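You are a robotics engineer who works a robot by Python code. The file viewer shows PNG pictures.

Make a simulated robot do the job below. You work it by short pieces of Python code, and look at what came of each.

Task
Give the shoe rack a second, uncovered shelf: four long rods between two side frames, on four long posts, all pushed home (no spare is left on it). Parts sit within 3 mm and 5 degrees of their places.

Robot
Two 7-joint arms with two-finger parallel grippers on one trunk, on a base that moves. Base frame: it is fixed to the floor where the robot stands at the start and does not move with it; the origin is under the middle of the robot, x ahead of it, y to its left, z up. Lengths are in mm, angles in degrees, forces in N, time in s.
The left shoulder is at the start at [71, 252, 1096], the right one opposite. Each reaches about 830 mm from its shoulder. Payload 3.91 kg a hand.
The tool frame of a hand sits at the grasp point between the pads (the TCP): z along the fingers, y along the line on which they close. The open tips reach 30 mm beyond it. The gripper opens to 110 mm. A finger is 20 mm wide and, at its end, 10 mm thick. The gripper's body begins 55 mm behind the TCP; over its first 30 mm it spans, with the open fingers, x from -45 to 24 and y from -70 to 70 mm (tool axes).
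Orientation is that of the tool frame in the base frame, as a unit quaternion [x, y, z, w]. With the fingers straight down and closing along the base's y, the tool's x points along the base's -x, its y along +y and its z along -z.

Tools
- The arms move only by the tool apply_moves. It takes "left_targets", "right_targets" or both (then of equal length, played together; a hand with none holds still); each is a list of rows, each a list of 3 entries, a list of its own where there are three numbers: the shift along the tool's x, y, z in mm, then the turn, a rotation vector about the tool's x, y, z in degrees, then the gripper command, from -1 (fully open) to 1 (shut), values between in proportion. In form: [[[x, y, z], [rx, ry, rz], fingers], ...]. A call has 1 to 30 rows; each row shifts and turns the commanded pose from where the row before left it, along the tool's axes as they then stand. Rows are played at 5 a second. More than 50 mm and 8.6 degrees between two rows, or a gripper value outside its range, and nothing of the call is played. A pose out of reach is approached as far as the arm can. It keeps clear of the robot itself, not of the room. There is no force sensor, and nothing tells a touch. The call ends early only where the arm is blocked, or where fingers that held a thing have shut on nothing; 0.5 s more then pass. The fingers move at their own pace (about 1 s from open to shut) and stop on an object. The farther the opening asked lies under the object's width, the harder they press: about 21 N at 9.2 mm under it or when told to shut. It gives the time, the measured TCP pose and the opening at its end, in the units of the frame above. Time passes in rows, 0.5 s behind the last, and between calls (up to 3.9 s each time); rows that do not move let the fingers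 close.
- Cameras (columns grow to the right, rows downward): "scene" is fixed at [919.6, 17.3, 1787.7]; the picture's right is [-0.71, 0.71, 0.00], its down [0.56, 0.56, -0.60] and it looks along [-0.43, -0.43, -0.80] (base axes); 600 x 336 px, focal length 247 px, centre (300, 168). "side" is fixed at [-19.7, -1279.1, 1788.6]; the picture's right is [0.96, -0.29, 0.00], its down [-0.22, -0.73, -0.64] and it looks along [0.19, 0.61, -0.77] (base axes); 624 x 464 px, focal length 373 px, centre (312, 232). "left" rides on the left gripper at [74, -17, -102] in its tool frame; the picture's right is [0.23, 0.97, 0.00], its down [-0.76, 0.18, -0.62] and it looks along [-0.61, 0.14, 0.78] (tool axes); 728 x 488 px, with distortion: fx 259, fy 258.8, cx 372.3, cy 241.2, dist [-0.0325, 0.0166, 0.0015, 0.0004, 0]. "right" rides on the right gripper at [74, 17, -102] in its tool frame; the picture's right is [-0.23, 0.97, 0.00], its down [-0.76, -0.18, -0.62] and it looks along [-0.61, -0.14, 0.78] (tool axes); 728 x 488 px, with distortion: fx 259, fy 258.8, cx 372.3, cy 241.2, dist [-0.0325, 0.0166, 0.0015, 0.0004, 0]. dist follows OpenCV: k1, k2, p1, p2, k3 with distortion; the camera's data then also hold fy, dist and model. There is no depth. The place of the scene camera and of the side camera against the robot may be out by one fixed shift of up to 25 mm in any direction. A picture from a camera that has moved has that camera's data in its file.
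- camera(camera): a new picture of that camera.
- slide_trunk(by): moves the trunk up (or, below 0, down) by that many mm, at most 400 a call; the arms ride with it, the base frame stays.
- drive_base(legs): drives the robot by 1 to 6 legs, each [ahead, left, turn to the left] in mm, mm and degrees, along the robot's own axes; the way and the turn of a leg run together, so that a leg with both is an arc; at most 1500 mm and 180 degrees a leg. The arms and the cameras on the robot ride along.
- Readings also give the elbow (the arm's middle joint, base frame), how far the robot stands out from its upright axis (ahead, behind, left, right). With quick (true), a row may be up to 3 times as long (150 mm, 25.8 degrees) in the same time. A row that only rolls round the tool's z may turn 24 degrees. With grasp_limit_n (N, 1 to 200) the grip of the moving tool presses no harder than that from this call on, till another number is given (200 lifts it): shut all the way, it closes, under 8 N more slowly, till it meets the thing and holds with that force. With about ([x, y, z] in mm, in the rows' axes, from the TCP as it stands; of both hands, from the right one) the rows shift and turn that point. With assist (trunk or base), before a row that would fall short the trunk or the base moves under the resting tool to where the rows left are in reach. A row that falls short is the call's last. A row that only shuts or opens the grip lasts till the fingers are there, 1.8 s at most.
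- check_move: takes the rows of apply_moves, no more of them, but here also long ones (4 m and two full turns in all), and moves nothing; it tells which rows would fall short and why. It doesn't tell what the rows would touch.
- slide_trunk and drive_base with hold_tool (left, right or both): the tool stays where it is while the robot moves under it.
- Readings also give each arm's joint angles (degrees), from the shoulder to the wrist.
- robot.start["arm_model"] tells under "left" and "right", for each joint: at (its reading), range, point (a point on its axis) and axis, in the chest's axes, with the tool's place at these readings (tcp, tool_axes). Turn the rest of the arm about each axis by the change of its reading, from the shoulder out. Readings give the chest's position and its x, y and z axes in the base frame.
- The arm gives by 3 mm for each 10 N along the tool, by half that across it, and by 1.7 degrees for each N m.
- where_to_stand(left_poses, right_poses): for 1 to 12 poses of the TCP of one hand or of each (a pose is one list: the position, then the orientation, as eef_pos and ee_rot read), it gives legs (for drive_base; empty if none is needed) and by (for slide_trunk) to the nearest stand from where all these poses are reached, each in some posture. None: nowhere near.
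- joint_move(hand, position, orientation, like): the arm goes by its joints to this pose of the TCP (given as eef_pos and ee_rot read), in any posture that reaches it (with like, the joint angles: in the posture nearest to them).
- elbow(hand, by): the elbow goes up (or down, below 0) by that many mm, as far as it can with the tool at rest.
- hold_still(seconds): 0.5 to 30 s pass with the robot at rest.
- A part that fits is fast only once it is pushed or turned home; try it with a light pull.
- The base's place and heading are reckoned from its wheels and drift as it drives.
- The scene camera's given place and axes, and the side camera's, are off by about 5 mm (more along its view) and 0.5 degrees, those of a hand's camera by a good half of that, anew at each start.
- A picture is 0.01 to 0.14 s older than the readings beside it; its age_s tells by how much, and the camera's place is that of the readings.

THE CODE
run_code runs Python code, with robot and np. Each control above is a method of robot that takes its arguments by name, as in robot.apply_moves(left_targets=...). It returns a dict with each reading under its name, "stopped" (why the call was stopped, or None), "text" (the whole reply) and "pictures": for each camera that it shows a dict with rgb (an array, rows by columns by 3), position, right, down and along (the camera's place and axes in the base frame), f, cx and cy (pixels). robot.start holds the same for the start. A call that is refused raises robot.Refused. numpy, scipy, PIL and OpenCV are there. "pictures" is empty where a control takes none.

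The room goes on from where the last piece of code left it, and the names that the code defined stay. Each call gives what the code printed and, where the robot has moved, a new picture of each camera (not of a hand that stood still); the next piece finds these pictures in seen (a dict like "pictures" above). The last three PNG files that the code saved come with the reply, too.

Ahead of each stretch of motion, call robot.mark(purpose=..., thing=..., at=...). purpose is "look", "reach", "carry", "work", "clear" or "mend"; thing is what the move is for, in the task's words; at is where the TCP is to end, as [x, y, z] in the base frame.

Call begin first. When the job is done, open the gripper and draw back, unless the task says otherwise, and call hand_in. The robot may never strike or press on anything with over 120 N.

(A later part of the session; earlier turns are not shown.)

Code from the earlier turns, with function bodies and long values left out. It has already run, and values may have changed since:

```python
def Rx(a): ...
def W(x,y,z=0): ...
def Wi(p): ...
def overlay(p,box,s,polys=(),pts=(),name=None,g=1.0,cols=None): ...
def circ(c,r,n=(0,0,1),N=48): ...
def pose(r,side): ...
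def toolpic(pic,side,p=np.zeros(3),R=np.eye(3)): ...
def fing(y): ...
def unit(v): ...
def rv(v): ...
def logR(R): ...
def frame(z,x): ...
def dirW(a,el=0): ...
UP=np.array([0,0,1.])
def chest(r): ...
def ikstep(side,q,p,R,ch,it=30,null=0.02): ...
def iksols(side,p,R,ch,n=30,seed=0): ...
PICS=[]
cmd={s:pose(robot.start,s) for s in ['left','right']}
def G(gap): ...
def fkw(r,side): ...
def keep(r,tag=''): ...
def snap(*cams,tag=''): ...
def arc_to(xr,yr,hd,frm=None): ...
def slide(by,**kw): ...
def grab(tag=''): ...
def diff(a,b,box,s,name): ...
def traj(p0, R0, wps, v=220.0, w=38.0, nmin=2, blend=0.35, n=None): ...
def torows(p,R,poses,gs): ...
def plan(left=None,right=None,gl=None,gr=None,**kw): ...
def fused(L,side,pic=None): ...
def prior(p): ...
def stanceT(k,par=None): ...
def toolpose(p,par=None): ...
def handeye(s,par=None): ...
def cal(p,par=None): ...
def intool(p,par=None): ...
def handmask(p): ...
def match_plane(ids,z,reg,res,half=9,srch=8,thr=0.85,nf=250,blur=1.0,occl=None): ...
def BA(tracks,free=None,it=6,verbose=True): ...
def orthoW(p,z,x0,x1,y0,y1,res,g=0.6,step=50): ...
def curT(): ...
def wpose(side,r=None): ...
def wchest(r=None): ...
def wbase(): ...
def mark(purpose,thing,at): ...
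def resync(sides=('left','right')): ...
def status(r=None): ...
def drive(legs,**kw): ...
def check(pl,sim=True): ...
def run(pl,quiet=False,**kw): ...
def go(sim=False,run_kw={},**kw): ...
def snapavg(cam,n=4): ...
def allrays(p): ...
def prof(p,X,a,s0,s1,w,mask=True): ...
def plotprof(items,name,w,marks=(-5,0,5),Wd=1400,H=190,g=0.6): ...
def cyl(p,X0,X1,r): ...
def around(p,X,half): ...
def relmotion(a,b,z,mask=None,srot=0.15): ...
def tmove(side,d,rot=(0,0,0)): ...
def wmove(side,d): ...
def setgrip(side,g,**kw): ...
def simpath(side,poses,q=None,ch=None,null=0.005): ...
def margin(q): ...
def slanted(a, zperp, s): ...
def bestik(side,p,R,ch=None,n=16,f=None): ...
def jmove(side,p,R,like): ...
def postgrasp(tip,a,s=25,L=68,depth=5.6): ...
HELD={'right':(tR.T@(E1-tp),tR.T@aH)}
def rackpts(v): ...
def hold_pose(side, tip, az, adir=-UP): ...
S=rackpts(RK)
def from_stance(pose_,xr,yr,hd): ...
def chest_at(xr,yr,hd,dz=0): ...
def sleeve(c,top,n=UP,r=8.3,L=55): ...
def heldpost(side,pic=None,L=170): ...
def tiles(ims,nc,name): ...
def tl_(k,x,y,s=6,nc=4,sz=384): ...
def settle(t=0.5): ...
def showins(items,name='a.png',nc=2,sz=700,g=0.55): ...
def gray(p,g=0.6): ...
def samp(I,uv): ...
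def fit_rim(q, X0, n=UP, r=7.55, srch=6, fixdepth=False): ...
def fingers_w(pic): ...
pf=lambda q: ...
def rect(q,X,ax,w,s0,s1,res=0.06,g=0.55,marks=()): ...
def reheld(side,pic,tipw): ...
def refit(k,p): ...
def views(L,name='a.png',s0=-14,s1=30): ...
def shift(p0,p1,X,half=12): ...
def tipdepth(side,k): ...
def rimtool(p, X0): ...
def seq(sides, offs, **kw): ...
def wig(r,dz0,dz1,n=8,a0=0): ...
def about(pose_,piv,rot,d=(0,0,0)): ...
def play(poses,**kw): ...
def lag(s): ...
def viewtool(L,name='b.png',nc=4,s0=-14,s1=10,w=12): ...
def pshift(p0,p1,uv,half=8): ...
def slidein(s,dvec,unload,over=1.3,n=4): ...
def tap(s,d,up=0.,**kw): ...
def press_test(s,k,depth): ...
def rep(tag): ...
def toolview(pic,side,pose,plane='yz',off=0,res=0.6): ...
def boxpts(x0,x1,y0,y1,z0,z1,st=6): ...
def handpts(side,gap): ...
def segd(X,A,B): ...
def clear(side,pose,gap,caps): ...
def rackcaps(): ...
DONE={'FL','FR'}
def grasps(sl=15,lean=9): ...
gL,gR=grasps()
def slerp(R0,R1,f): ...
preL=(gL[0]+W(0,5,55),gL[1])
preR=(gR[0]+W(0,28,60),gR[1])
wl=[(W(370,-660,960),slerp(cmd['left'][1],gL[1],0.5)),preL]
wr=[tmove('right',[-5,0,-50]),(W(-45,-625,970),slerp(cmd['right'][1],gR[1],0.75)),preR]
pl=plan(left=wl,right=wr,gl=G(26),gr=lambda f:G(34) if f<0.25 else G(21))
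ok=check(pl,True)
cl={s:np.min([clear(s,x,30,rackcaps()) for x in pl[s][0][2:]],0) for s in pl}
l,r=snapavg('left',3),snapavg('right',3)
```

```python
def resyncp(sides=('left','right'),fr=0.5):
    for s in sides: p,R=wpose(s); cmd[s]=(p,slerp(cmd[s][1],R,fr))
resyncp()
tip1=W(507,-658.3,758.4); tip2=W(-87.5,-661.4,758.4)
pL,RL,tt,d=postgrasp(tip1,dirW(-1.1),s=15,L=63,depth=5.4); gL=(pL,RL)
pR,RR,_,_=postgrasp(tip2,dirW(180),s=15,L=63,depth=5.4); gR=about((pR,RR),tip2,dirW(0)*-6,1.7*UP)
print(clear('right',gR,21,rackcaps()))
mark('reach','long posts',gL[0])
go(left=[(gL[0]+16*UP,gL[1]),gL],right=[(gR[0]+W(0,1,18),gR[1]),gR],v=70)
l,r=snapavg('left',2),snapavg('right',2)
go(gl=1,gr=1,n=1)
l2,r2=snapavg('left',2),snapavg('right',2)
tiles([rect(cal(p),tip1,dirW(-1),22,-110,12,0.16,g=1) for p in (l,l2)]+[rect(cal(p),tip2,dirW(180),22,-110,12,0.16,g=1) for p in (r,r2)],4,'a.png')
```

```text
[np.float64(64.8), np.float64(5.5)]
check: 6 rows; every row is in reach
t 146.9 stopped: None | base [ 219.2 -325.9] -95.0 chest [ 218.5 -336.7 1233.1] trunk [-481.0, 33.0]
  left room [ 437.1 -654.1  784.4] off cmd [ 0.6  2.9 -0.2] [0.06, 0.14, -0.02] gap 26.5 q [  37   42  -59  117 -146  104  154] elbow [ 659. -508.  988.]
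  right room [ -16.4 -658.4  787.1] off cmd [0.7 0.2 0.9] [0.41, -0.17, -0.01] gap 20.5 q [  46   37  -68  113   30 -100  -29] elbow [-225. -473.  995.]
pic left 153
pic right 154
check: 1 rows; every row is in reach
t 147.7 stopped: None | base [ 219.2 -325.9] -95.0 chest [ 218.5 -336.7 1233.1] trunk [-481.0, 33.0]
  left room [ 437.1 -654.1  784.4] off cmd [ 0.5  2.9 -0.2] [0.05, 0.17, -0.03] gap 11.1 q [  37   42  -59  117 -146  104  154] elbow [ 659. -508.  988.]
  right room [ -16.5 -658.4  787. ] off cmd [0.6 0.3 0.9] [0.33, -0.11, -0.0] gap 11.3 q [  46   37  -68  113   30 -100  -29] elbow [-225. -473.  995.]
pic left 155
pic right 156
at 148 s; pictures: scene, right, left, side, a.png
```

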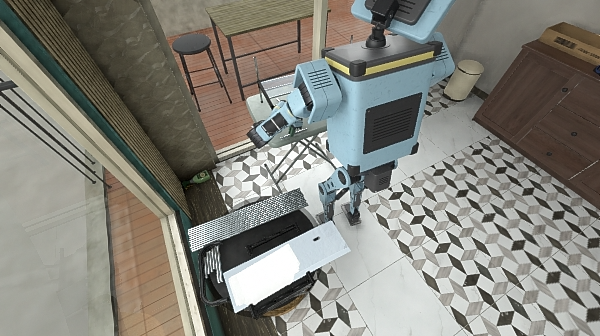

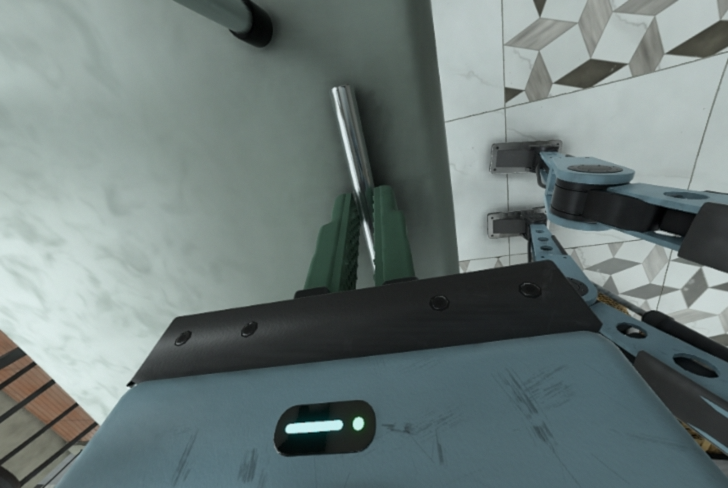

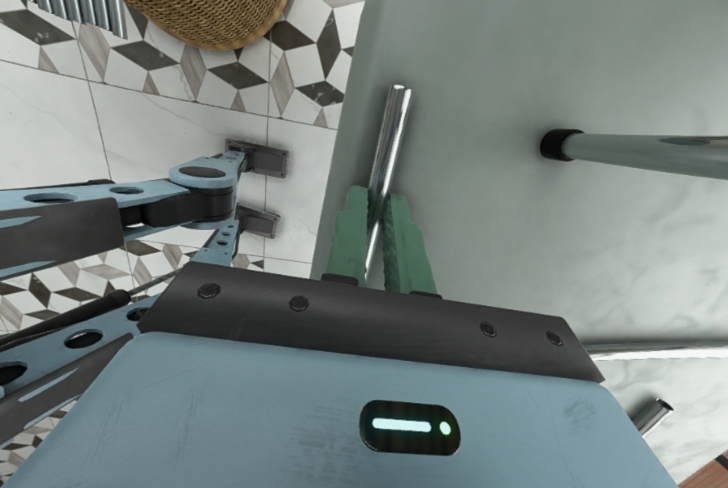

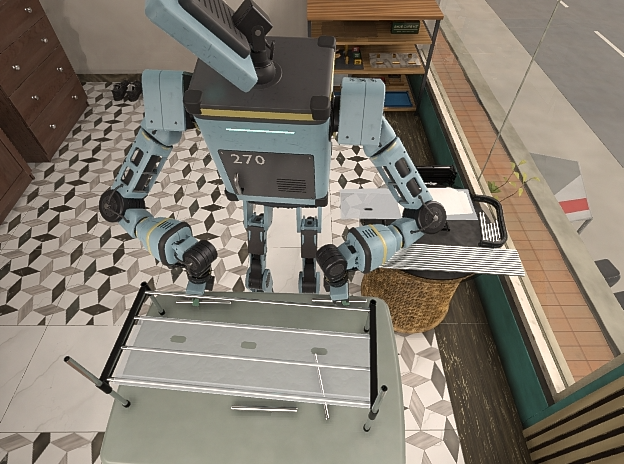

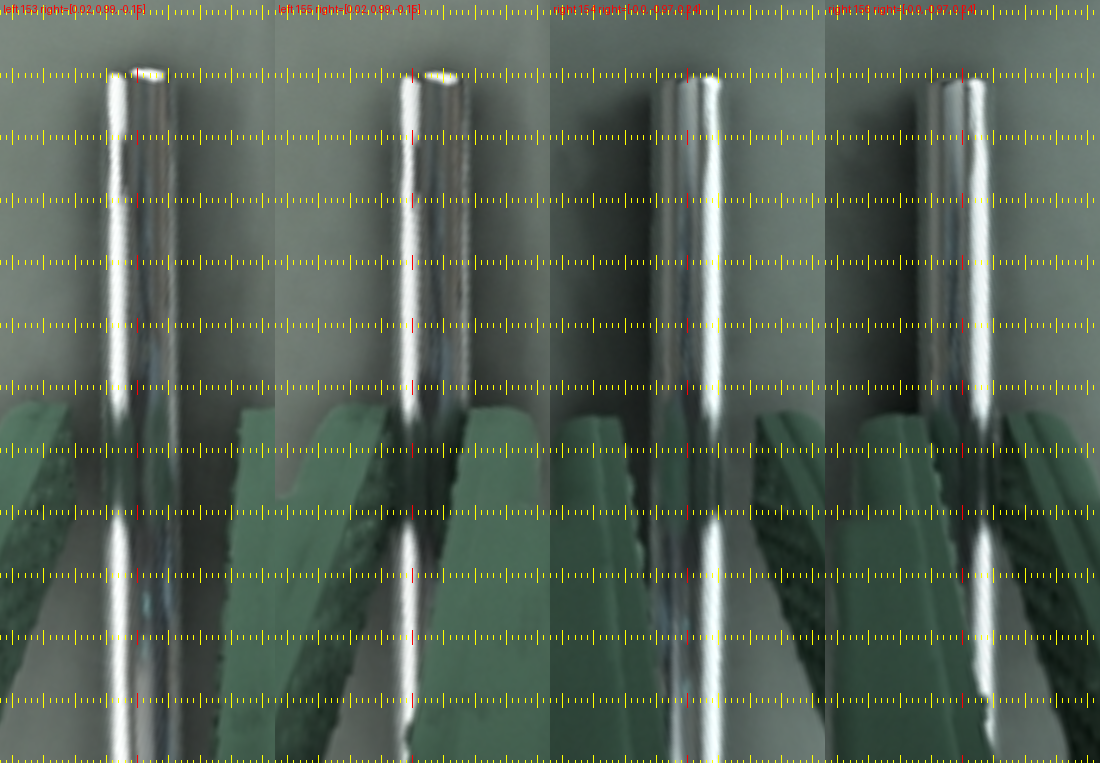

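```python
cmd['left']=(cmd['left'][0]+W(0.3,2.8,0),cmd['left'][1])
for side,tip,a in (('left',tip1+W(-0.3,3.2,0),dirW(-1.1)),('right',tip2+W(0.7,0.7,0),dirW(180))):
    p,R=wpose(side); HELD[side]=(R.T@(tip-p),R.T@a); print(np.round(HELD[side][0],2),np.round(HELD[side][1],3).tolist())
def tiltpose(side,top,az,th,f,z,lat=0.):
    F=dirW(az); t=np.radians(th)
    return hold_pose(side,top+f*F+z*UP+lat*np.cross(F,UP),az,-np.cos(t)*UP-np.sin(t)*F)
AZ={'left':-160,'right':-30}; KEY={'left':'NL','right':'NR'}
hov={s:tiltpose(s,S[KEY[s]],AZ[s],25,-2,8) for s in AZ}
wl=[wmove('left',W(0,0,35)),(W(490,-650,940),slerp(cmd['left'][1],hov['left'][1],0.6)),(hov['left'][0]+W(5,25,22),hov['left'][1]),hov['left']]
wr=[wmove('right',W(0,30,22)),(W(-90,-612,940),slerp(cmd['right'][1],hov['right'][1],0.5)),(hov['right'][0]+W(-3,25,22),hov['right'][1]),hov['right']]
pl=plan(left=wl,right=wr,v=170)
ok=check(pl,True)
def heldclear(s,pose,caps,L=170,r=6.2):
    p,R=pose; tt,d=HELD[s]; X=p+(tt-np.outer(np.linspace(0,L,40),d))@R.T
    return round(min(segd(X,A,B).min()-rr for A,B,rr in caps)-r,1),round(X[:,2].min())
for s in pl: print(s,[(int(min(clear(s,x,12,rackcaps()))),)+tuple(map(int,heldclear(s,x,rackcaps()))) for x in pl[s][0]])
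```

```text
[60.7 -0.3 42.9] [0.967, -0.001, 0.256]
[60.6  0.5 45.8] [0.966, -0.0, 0.257]
   sim left 4 [ 467. -652.  889.] q [  26.   60.  -33.  135. -124.   90.  155.] err 0.0 elbow [ 741. -461. 1054.]
   sim left 8 [ 493. -680.  972.] q [ -3.  96.  -7. 133. -83.  37. 143.] err 0.0 elbow [ 795. -444. 1249.]
   sim left 12 [ 493. -753. 1001.] q [ 18.  77. -14. 119. -71.  48. 131.] err 0.0 elbow [ 787. -439. 1150.]
   sim right 4 [ -67. -617.  898.] q [ 38.  63. -47. 136.  53. -84. -24.] err 0.0 elbow [-327. -394. 1078.]
   sim right 8 [-108. -643.  982.] q [ 29.  88. -32. 132.  92. -47. -36.] err 0.1 elbow [-368. -337. 1206.]
   sim right 12 [-123. -699. 1003.] q [ 30.  83. -30. 119. 115. -42. -52.] err 0.0 elbow [-365. -345. 1182.]
check: 13 rows; every row is in reach
left [(34, 81, 774), (34, 82, 799), (35, 84, 811), (35, 85, 825), (42, 77, 838), (56, 82, 853), (66, 78, 868), (59, 69, 885), (49, 55, 902), (47, 41, 921), (60, 27, 941), (58, 7, 937), (50, -6, 927)]
right [(17, 46, 767), (32, 61, 786), (33, 62, 805), (43, 65, 825), (45, 68, 845), (56, 67, 864), (51, 58, 881), (46, 49, 897), (42, 40, 911), (49, 31, 926), (62, 25, 942), (60, 8, 938), (51, -6, 927)]
at 148 s; pictures: scene, side
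```

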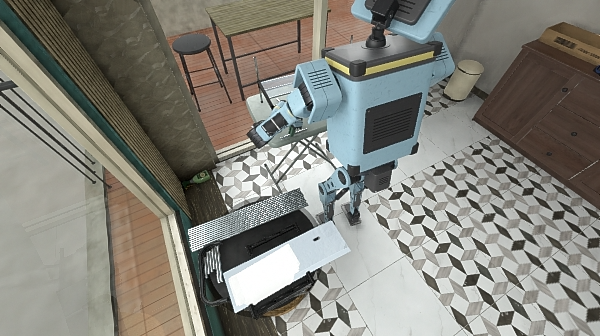

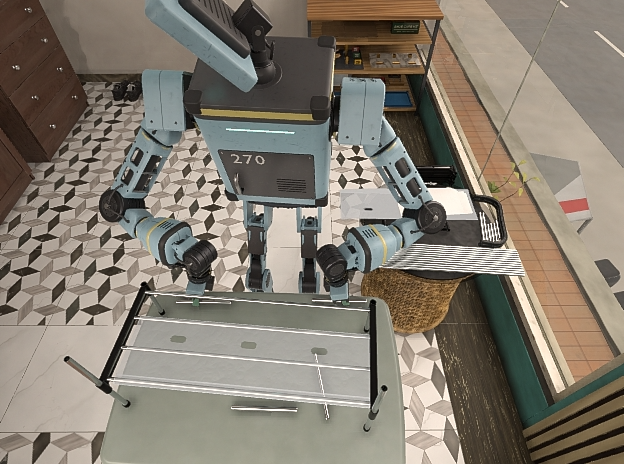

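```python
mark('carry','long posts',hov['left'][0]); run(pl); settle(0.7)
PP={s:snapavg(s,3) for s in AZ}
def relsock(s,pic,top,az,r=7.55):
    q=cal(pic); X,rr,e=fit_rim(q,top,r=r); o=q['position']; Xz=o+(X-o)*(top[2]-o[2])/(X[2]-o[2]); k=np.linalg.norm(Xz-o)/np.linalg.norm(X-o)
    t=heldpost(s,pic)[1]-Xz; F=dirW(az)
    print(s,'rim',Wi(Xz),'r',round(rr*k,3),'e',round(e,3),'tip f,lat,z',np.round([t@F,t@np.cross(F,UP),t[2]],2).tolist())
    return Xz,t
RS={s:relsock(s,PP[s],S[KEY[s]],AZ[s]) for s in AZ}
_=showins([(PP[s],S[KEY[s]]+5*UP,45,(lambda s: lambda q: cyl(q,*heldpost(s,PP[s]),6.2)+[circ(RS[s][0],6.65,UP)])(s)) for s in AZ]+[(PP[s],S[KEY[s]]+5*UP,45,lambda q:[]) for s in AZ],sz=600)
```

```text
t 150.8 stopped: None | base [ 219.2 -325.9] -95.0 chest [ 218.4 -336.4 1233.5] trunk [-481.0, 33.0]
  left room [ 492.  -755.5 1002. ] off cmd [-1.4 -2.5  0.6] [0.14, 0.02, -0.08] gap 11.1 q [ 23  79 -20 118 -69  46 130] elbow [ 787. -443. 1160.]
  right room [-121.1 -699.9 1002.8] off cmd [ 1.9 -1.2 -0.4] [0.27, 0.09, -0.09] gap 11.3 q [ 32  83 -32 119 114 -42 -51] elbow [-364. -344. 1180.]
pic left 157
pic right 158
left rim [ 497.5 -750.6  919.3] r 7.285 e 0.072 tip f,lat,z [-0.01, -1.91, 8.51]
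right rim [-123.7 -697.   919.3] r 7.093 e 0.096 tip f,lat,z [-0.61, 0.01, 8.09]
at 151 s; pictures: scene, right, left, side, a.png
```

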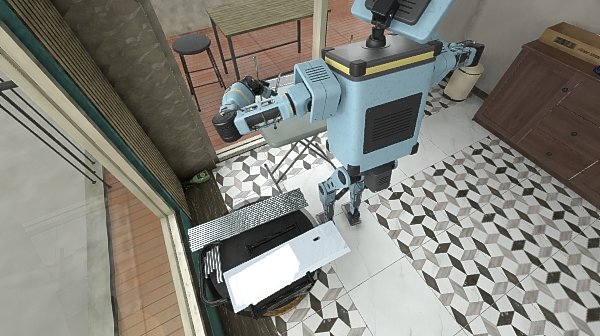

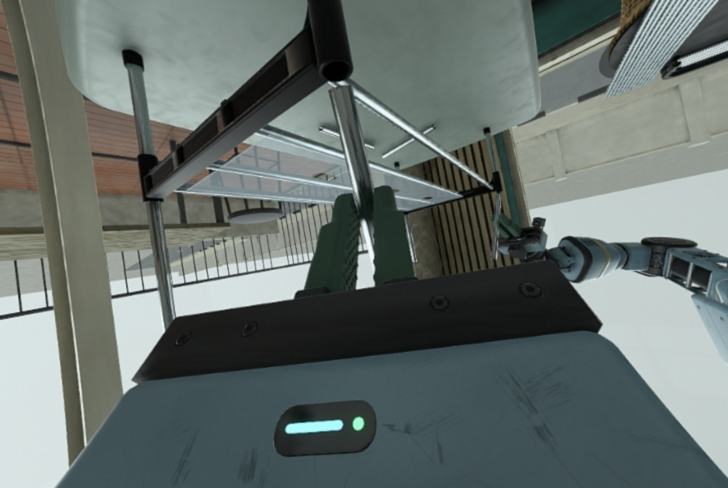

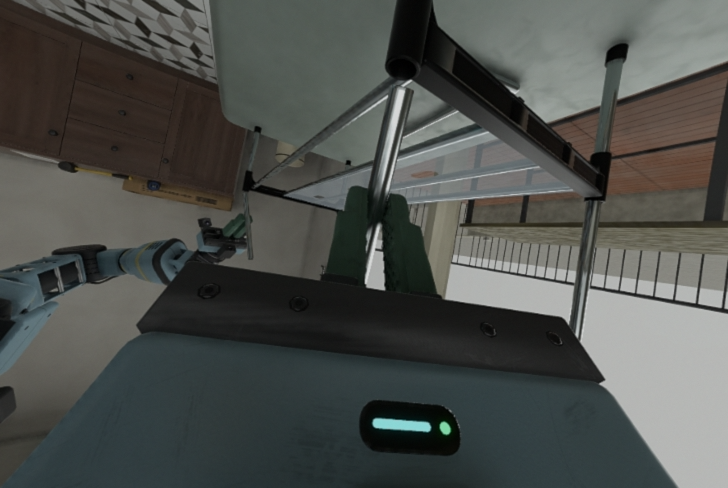

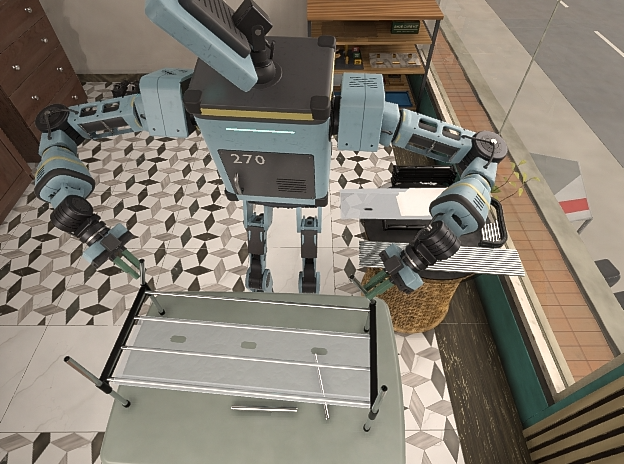

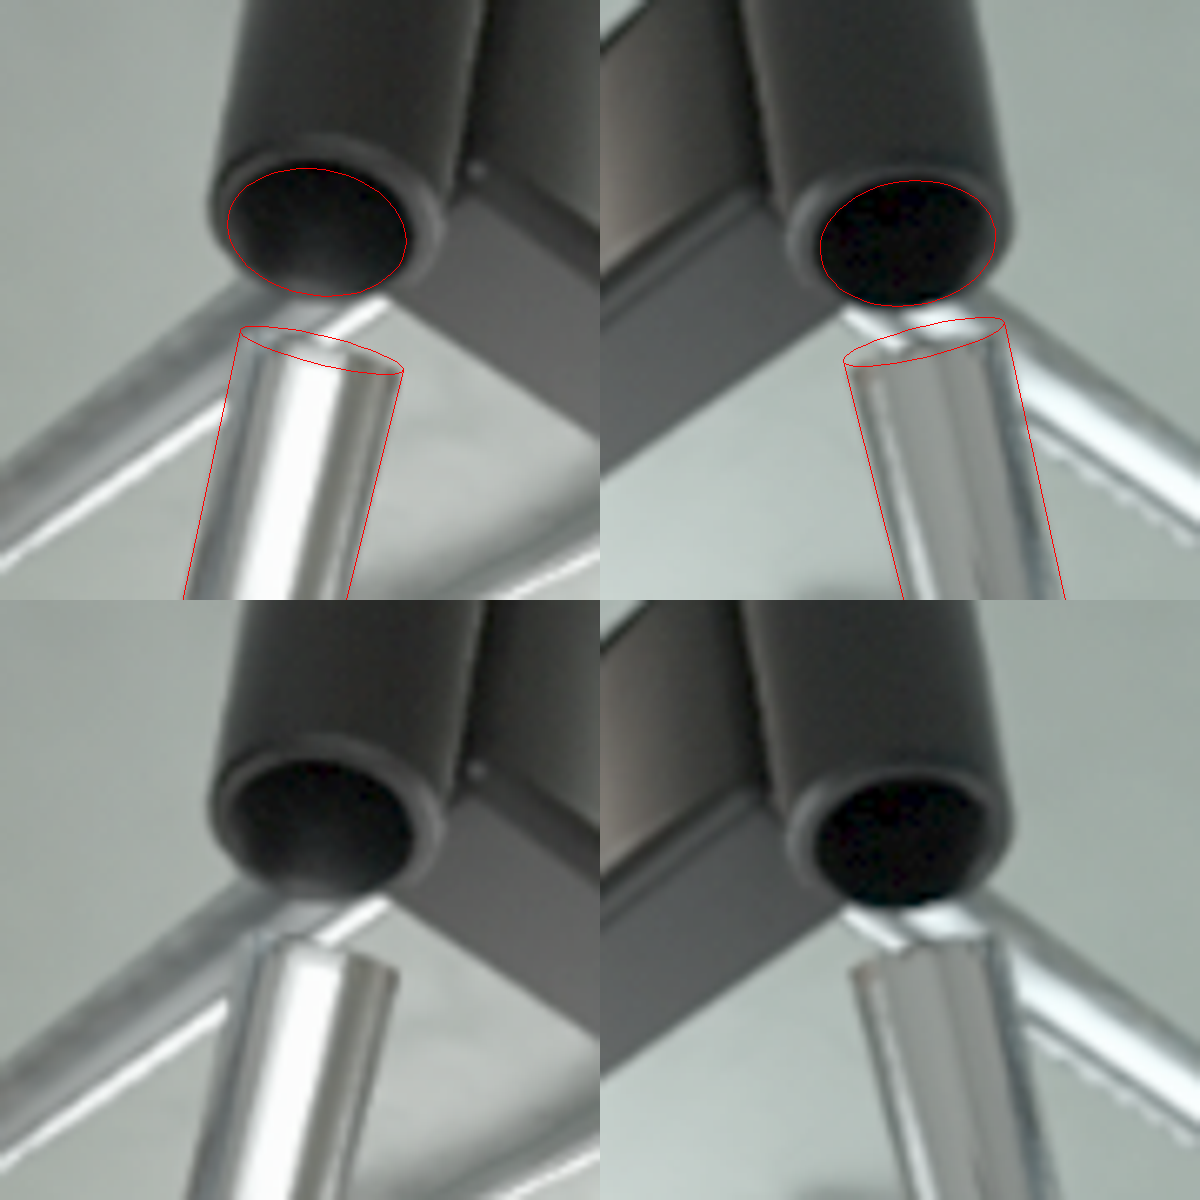

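```python
for s in AZ: HELD[s]=(HELD[s][0]-1.1*HELD[s][1],HELD[s][1])
RS={s:relsock(s,PP[s],S[KEY[s]],AZ[s]) for s in AZ}
def cmdtip(s): return cmd[s][0]+cmd[s][1]@HELD[s][0]
TOP={s:cmdtip(s)-RS[s][1] for s in AZ}
s='left'
mark('work','long post',tiltpose(s,TOP[s],AZ[s],0,0,-25)[0])
play({s:[tiltpose(s,TOP[s],AZ[s],*x) for x in [(25,-1.8,5),(25,-1.8,2.6),(25,-1.2,1.2),(24,0.6,-0.3),(22,0.8,-1.2)]]})
p=snapavg(s,3); o=snapavg('right',2)
print(shift(PP['right'],o,S['NR']-10*UP,14))
_=showins([(p,S[KEY[s]],45,lambda q:[]),(o,S[KEY[s]],25,lambda q:[])],sz=600)
```

```text
left rim [ 497.5 -750.6  919.3] r 7.285 e 0.072 tip f,lat,z [0.46, -1.91, 9.51]
right rim [-123.7 -697.   919.3] r 7.093 e 0.096 tip f,lat,z [-0.14, 0.02, 9.08]
t 152.9 stopped: None | base [ 219.2 -325.8] -95.0 chest [ 218.5 -336.5 1233.5] trunk [-481.0, 33.0]
  left room [ 495.5 -751.2  991. ] off cmd [-0.5 -1.2  0.1] [0.22, -0.25, -0.21] gap 11.1 q [ 18  80 -19 117 -63  42 123] elbow [ 791. -437. 1159.]
  right room [-121.  -699.5 1002.6] off cmd [ 2.1 -0.7 -0.5] [0.34, 0.13, -0.06] gap 11.3 q [ 32  83 -32 119 114 -42 -51] elbow [-366. -345. 1181.]
pic left 159
pic right 160
[0.8 0.9]
at 153 s; pictures: scene, left, side, a.png
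```

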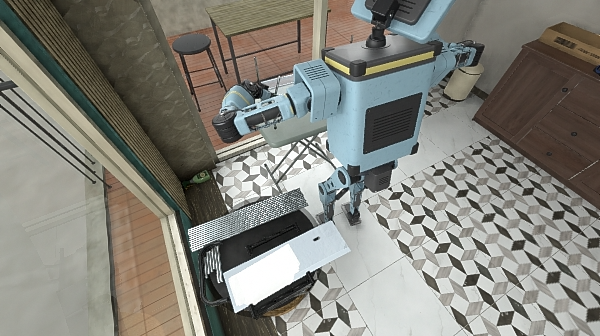

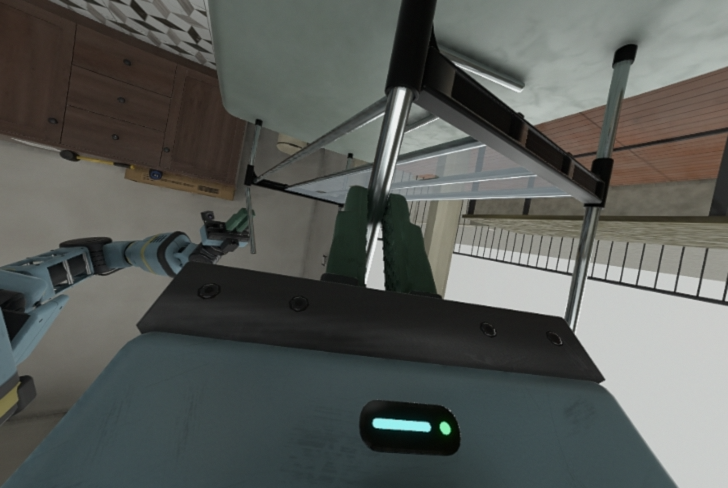

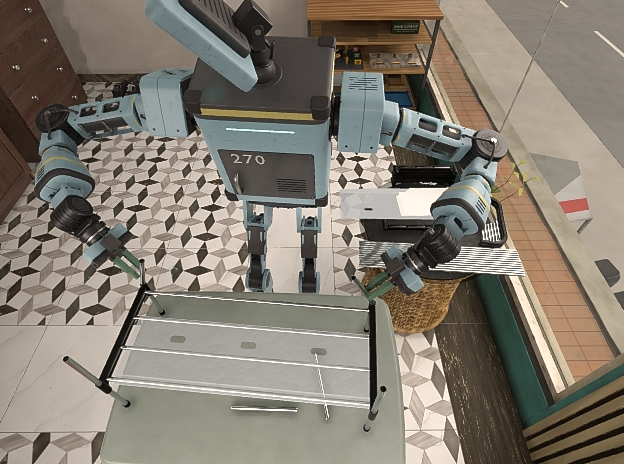

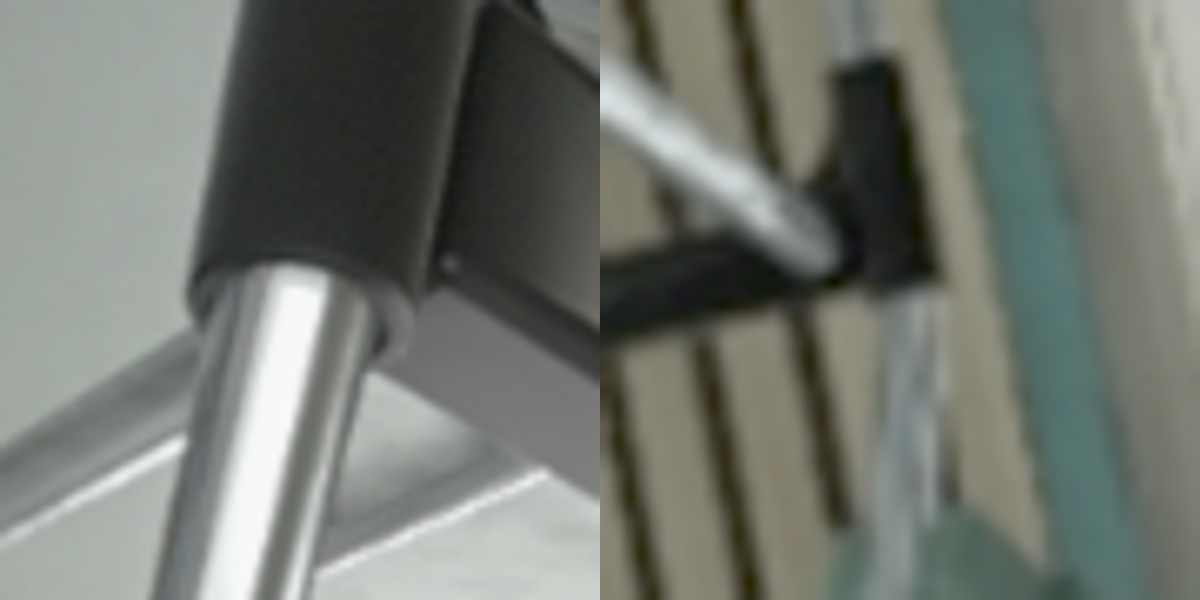

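```python
s='left'
play({s:[tiltpose(s,TOP[s],AZ[s],*x) for x in [(17,1.4,-1.3,-.4),(11,1.6,-2,-.4),(5,1.4,-3,-.4),(1,1.0,-4.5,-.4),(0,0.8,-7,-.4)]]})
p=snapavg(s,3); o=snapavg('right',2)
print(lag(s),shift(PP['right'],o,S['NR']-10*UP,14))
_=showins([(p,S[KEY[s]],45,lambda q:cyl(q,*heldpost(s,p),6.2)),(o,S[KEY[s]],25,lambda q:[])],sz=600)
```

```text
t 154.8 stopped: None | base [ 219.2 -325.8] -95.0 chest [ 218.5 -336.4 1233.5] trunk [-481.0, 33.0]
  left room [ 520.6 -742.9  980. ] off cmd [-1.5 -1.9 -0.3] [0.11, -0.03, -0.11] gap 11.1 q [ -4  69   0 107 -34  47  87] elbow [ 777. -393. 1104.]
  right room [-121.1 -699.1 1002.6] off cmd [ 2.  -0.3 -0.5] [0.34, 0.13, -0.06] gap 11.3 q [ 32  83 -32 119 114 -42 -51] elbow [-366. -345. 1181.]
pic left 161
pic right 162
-0.3101455750738751 [0.7 0.8]
at 155 s; pictures: scene, left, side, a.png
```

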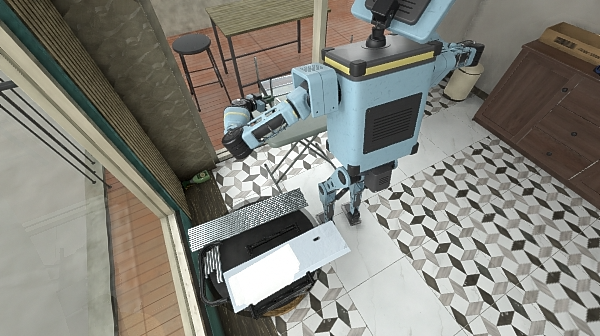

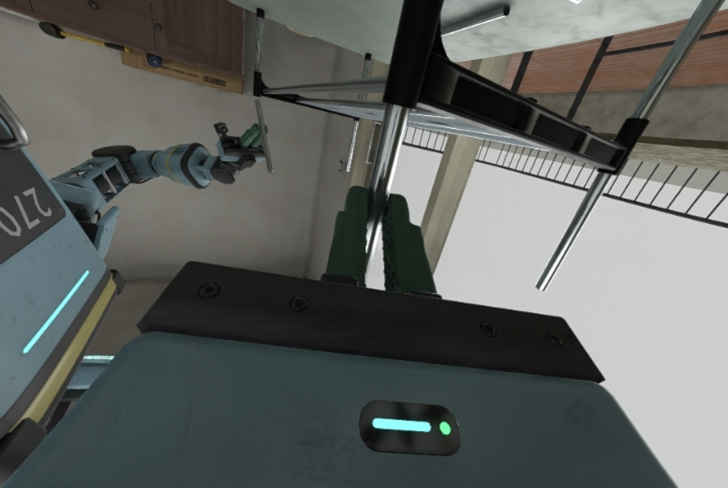

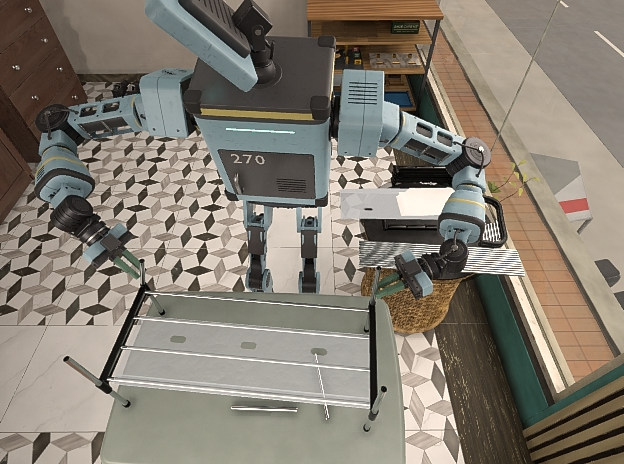

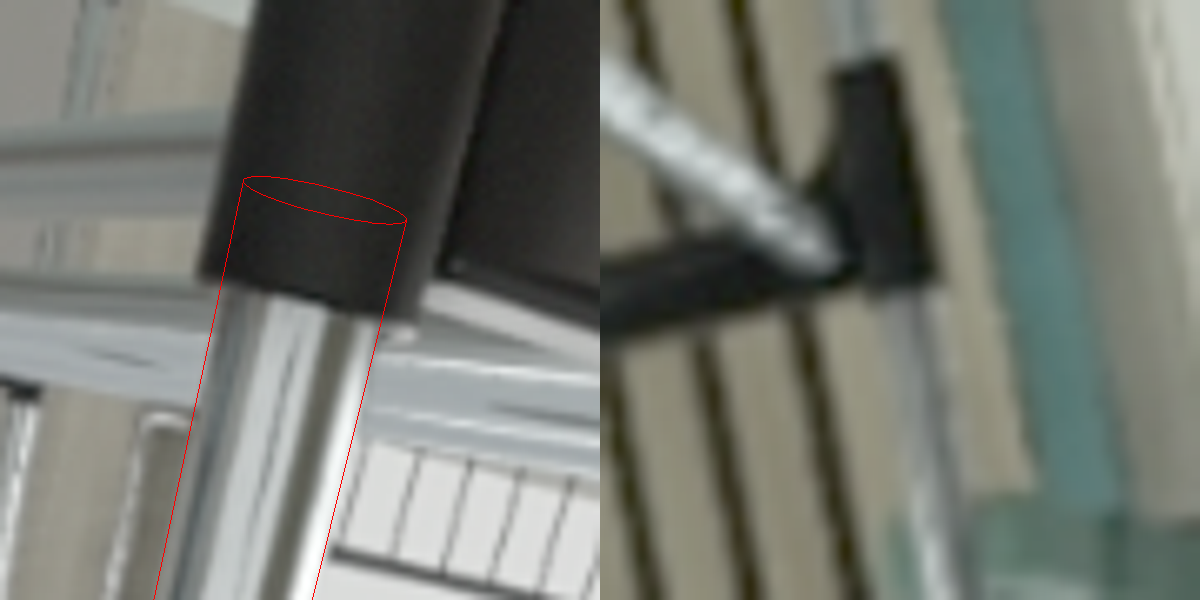

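```python
s='left'
seq([s],[-7*UP,-14*UP,-19*UP,-23*UP],quiet=True); a0=snapavg(s,2); L0=lag(s); print(L0)
seq([s],[L0*UP,(L0+2.5)*UP],quiet=True); a1=snapavg(s,2); print(lag(s))
print(shift(a0,a1,S['NL']-10*UP,14))
viewtool([p,a0,a1],'a.png',s0=-10,s1=35)
```

```text
pic left 163
6.34077718894639
pic left 164
0.07841606803617651
[0.1 2.8]
at 158 s; pictures: scene, left, side, a.png
```

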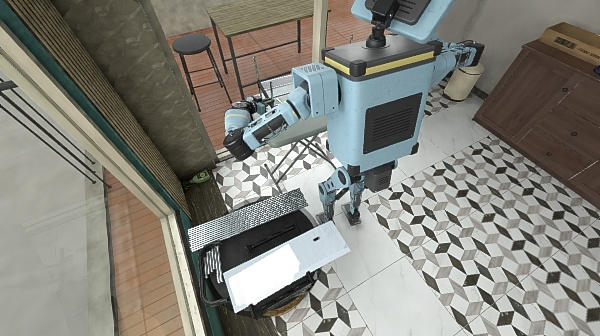

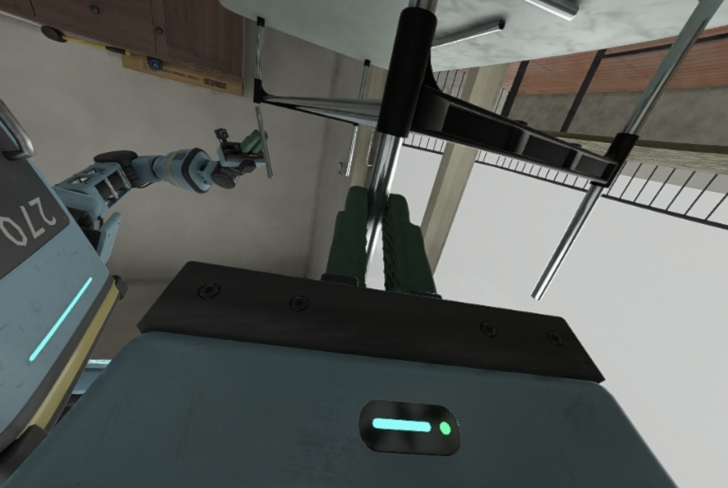

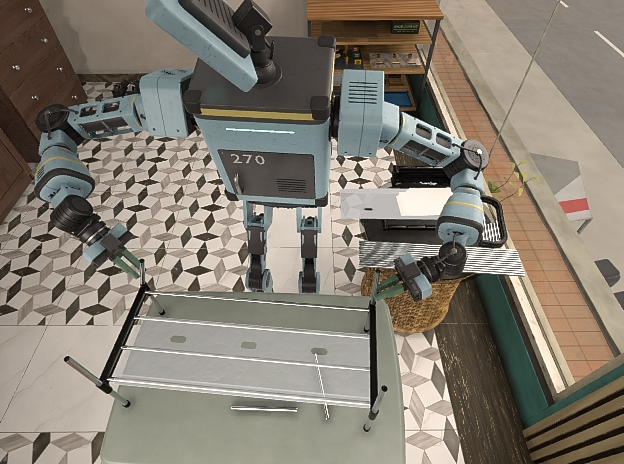

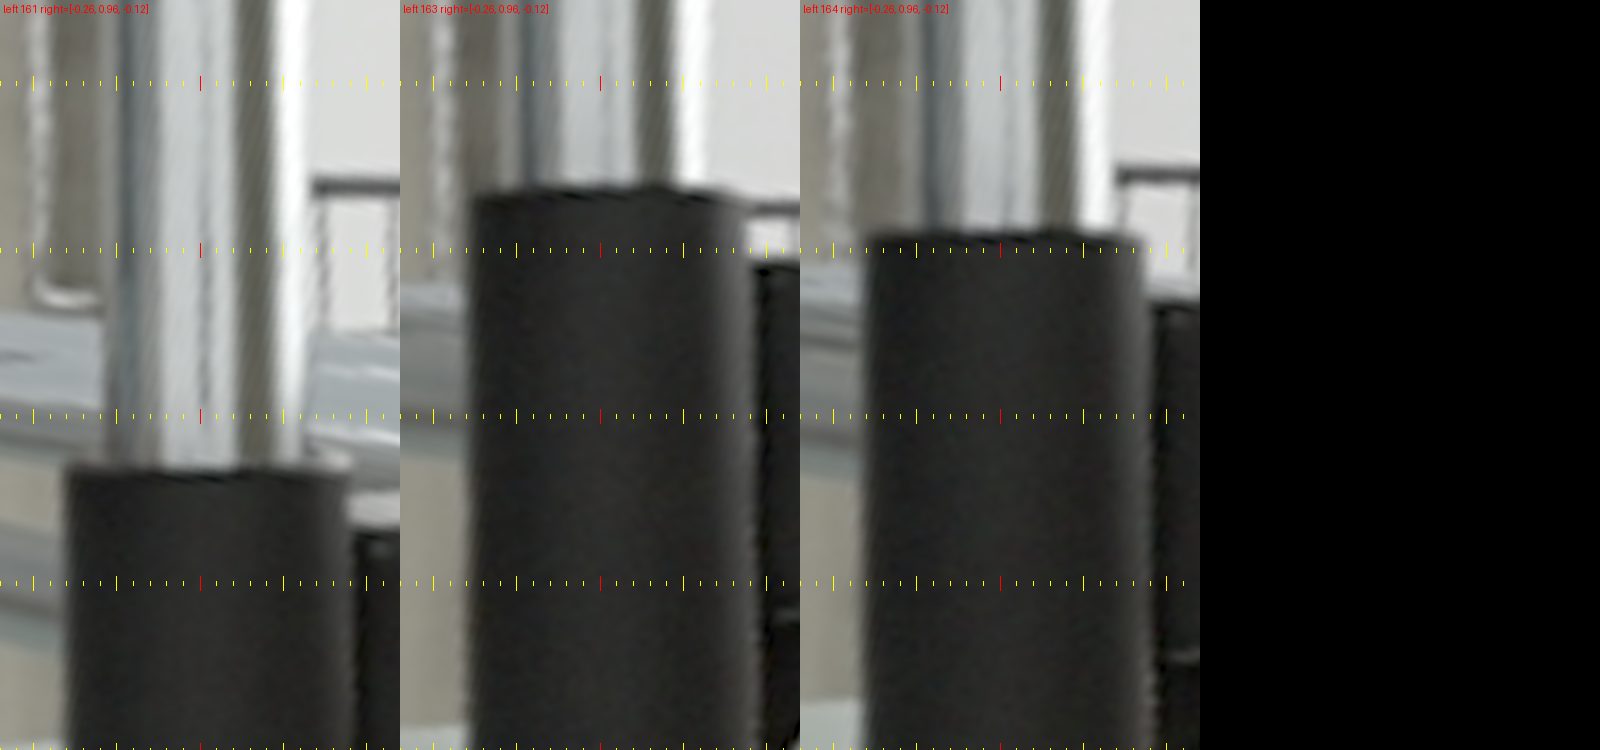

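```python
seq(['left'],[-3*UP,-5.5*UP],quiet=True); print(lag('left'))
mark('clear','long post',cmd['left'][0])
setgrip('left',G(34),quiet=True)
s='right'; PP[s]=snapavg(s,3); RS[s]=relsock(s,PP[s],S['NR'],AZ[s])
viewtool([PP['left'],PICS[159],PP['right']],'a.png',s0=-28,s1=14)
```

```text
1.9659532170551302
pic right 165
right rim [-124.  -696.6  919.3] r 7.059 e 0.124 tip f,lat,z [0.09, 0.03, 9.22]
at 160 s; pictures: scene, left, side, a.png
```

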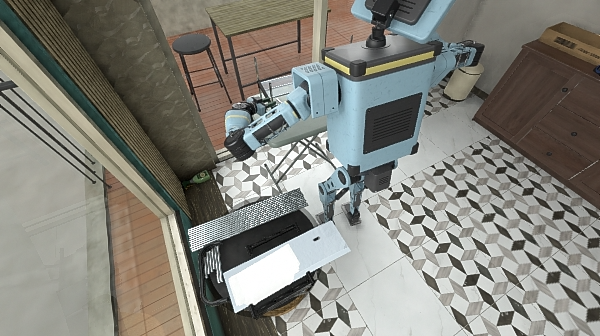

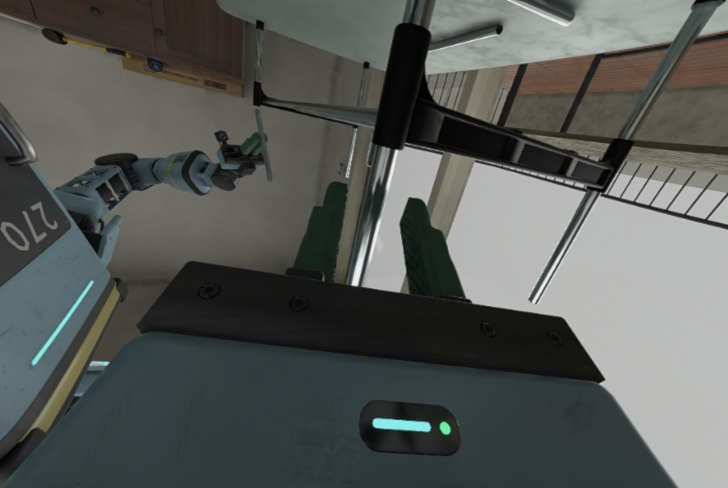

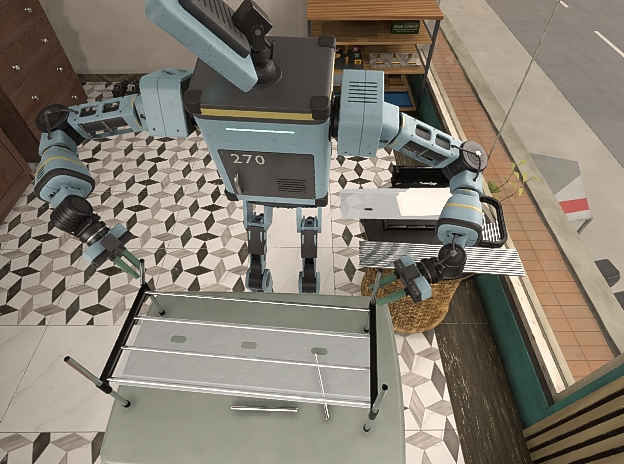

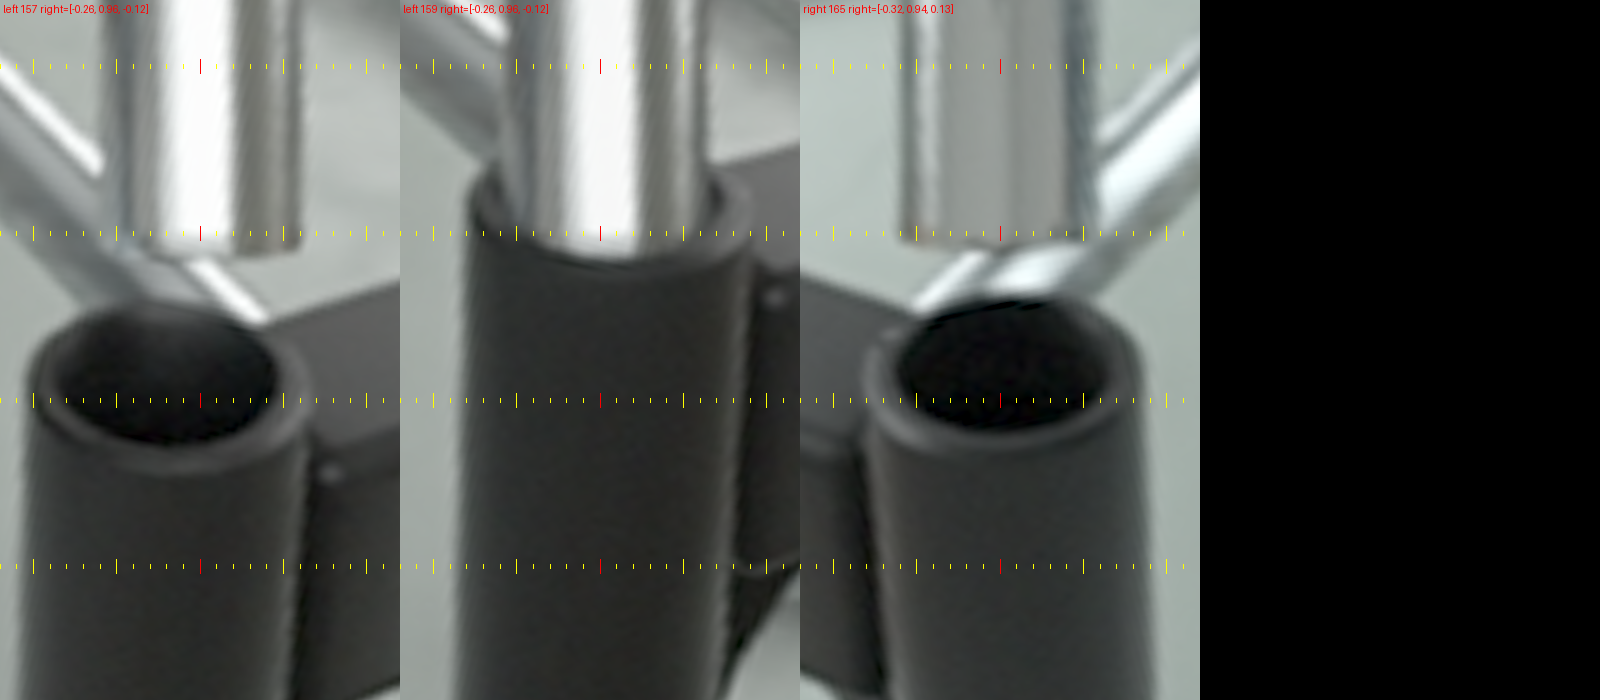

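```python
DONE.add('NL')
s='right'; HELD[s]=(HELD[s][0]-0.4*HELD[s][1],HELD[s][1]); RS[s]=relsock(s,PP[s],S['NR'],AZ[s]); TOP[s]=cmdtip(s)-RS[s][1]
mark('work','long post',tiltpose(s,TOP[s],AZ[s],0,0,-25)[0])
play({s:[tiltpose(s,TOP[s],AZ[s],*x) for x in [(25,-1.5,5),(25,-1.5,2.6),(25,-0.9,1.2),(24,0.8,-0.3),(21,1.1,-1.1),(16,1.4,-1.4),(10,1.6,-2),(5,1.4,-3),(1,1.0,-4.5),(0,0.8,-7)]]})
p=snapavg(s,2); print(lag(s))
if lag(s)<1:
    seq([s],[-7*UP,-14*UP,-19*UP,-23*UP],quiet=True); a0=snapavg(s,2); print(lag(s))
    viewtool([p,a0],'a.png',s0=-10,s1=35)
else: viewtool([p],'a.png',s0=-10,s1=35)
```

```text
right rim [-124.  -696.6  919.3] r 7.059 e 0.124 tip f,lat,z [0.26, 0.03, 9.59]
t 162.3 stopped: None | base [ 219.2 -325.9] -95.0 chest [ 216.5 -336.3 1233.5] trunk [-481.0, 33.0]
  left room [ 521.2 -742.3  960.6] off cmd [-0.9 -1.3 -0. ] [0.06, -0.15, -0.2] gap 34.3 q [ -2  67  -3 105 -35  48  85] elbow [ 771. -391. 1098.]
  right room [-149. -683.  982.] off cmd [1.1 0.1 1. ] [0.14, -0.16, 0.08] gap 11.3 q [  -4   78   -8  108  160  -42 -104] elbow [-359. -309. 1148.]
pic right 166
1.0490482513051802
at 163 s; pictures: scene, right, side, a.png
```

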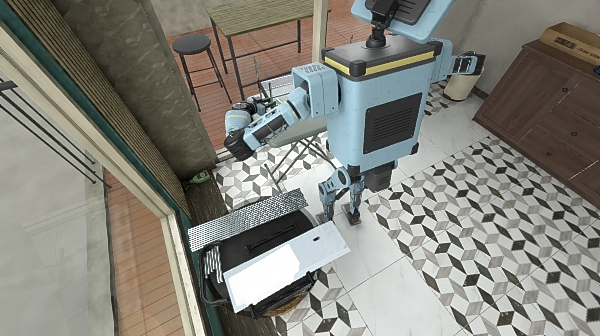

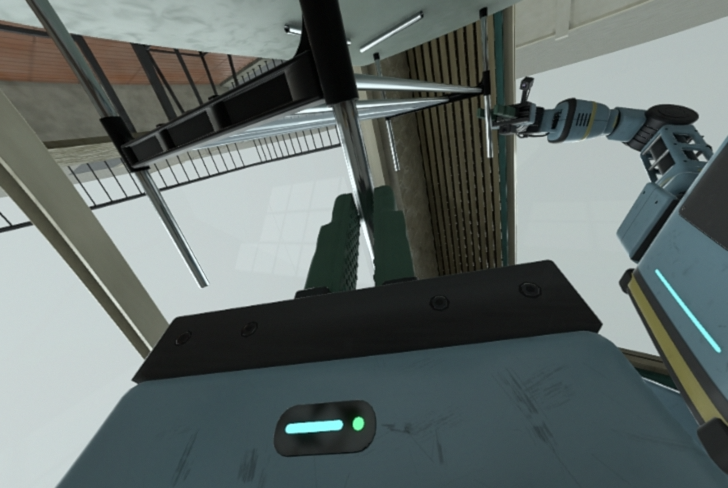

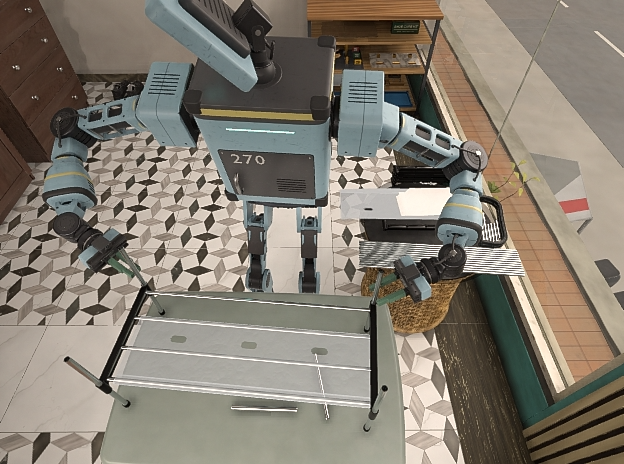

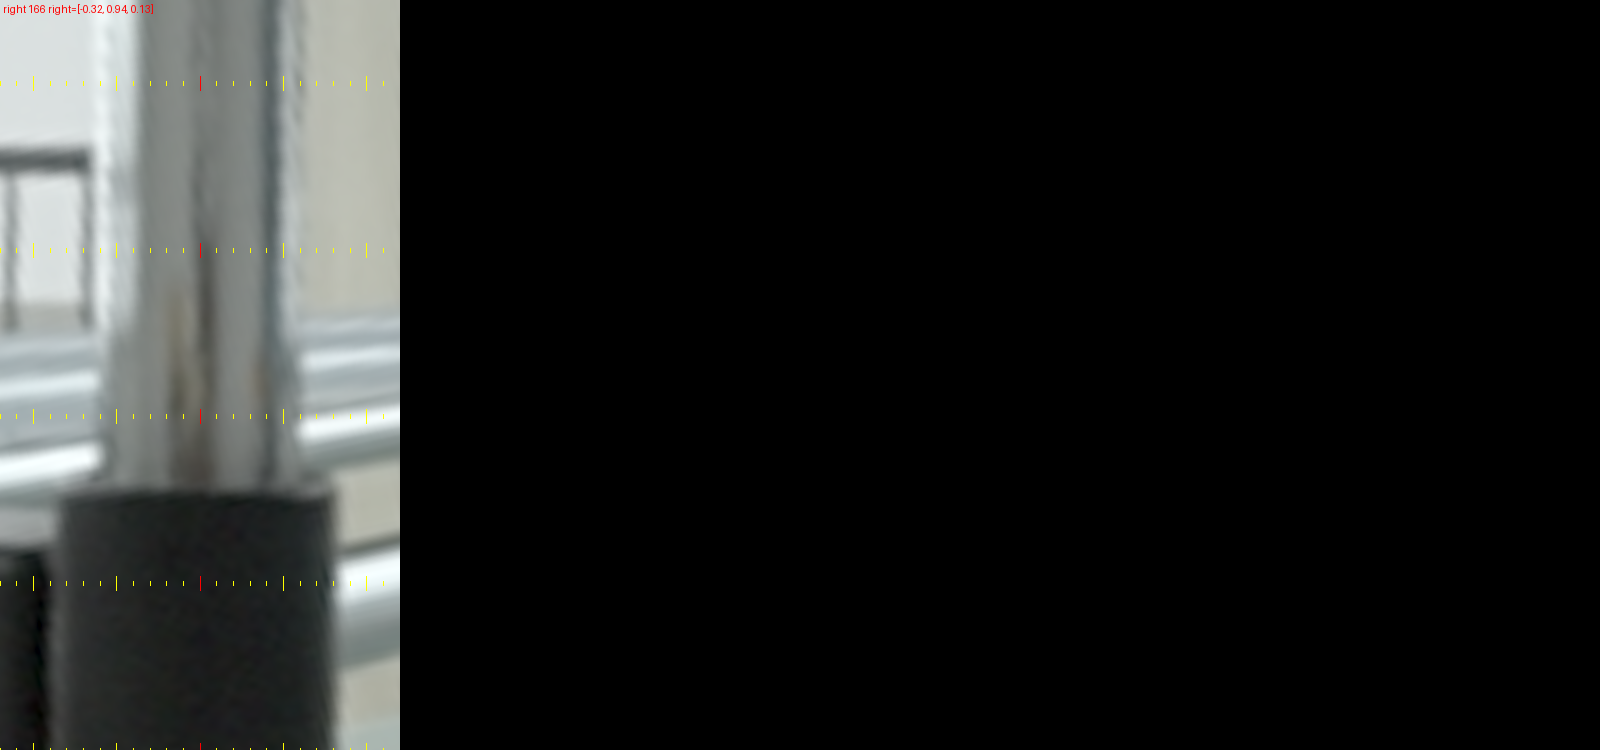

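```python
s='right'
seq([s],[-7*UP,-14*UP,-20*UP,-24*UP],quiet=True); a0=snapavg(s,2); L0=lag(s); print(L0)
seq([s],[(L0-2)*UP],quiet=True)
mark('clear','long post',cmd[s][0])
setgrip(s,G(34)); DONE.add('NR')
a1=snapavg(s,3); a2=snapavg('left',3); sd=snapavg('side',4)
viewtool([a0],'a.png',s0=-10,s1=35,nc=1)
tiles([rect(cal(p),S[k],UP,16,-170,160,0.3,g=0.8) for p in (a1,a2) for k in ('NR','FR','NL','FL')]+[rect(cal(sd),S[k],UP,16,-170,160,0.3,g=0.8) for k in ('NR','FR','NL','FL')],12,'b.png')
```

```text
pic right 167
5.749685374724322
t 165.6 stopped: None | base [ 219.2 -325.9] -95.0 chest [ 218.3 -336.6 1233.4] trunk [-481.0, 33.0]
  left room [ 522.7 -742.8  961.1] off cmd [ 0.6 -1.9  0.4] [0.0, -0.06, -0.1] gap 34.3 q [ -2  67  -3 105 -35  48  85] elbow [ 775. -395. 1098.]
  right room [-148.8 -683.5  961.2] off cmd [ 1.3 -0.5  0.5] [0.02, 0.03, 0.12] gap 34.2 q [ -2  70  -6 106 149 -46 -98] elbow [-348. -300. 1110.]
pic right 168
pic left 169
pic side 170
at 166 s; pictures: scene, right, side, a.png, b.png
```

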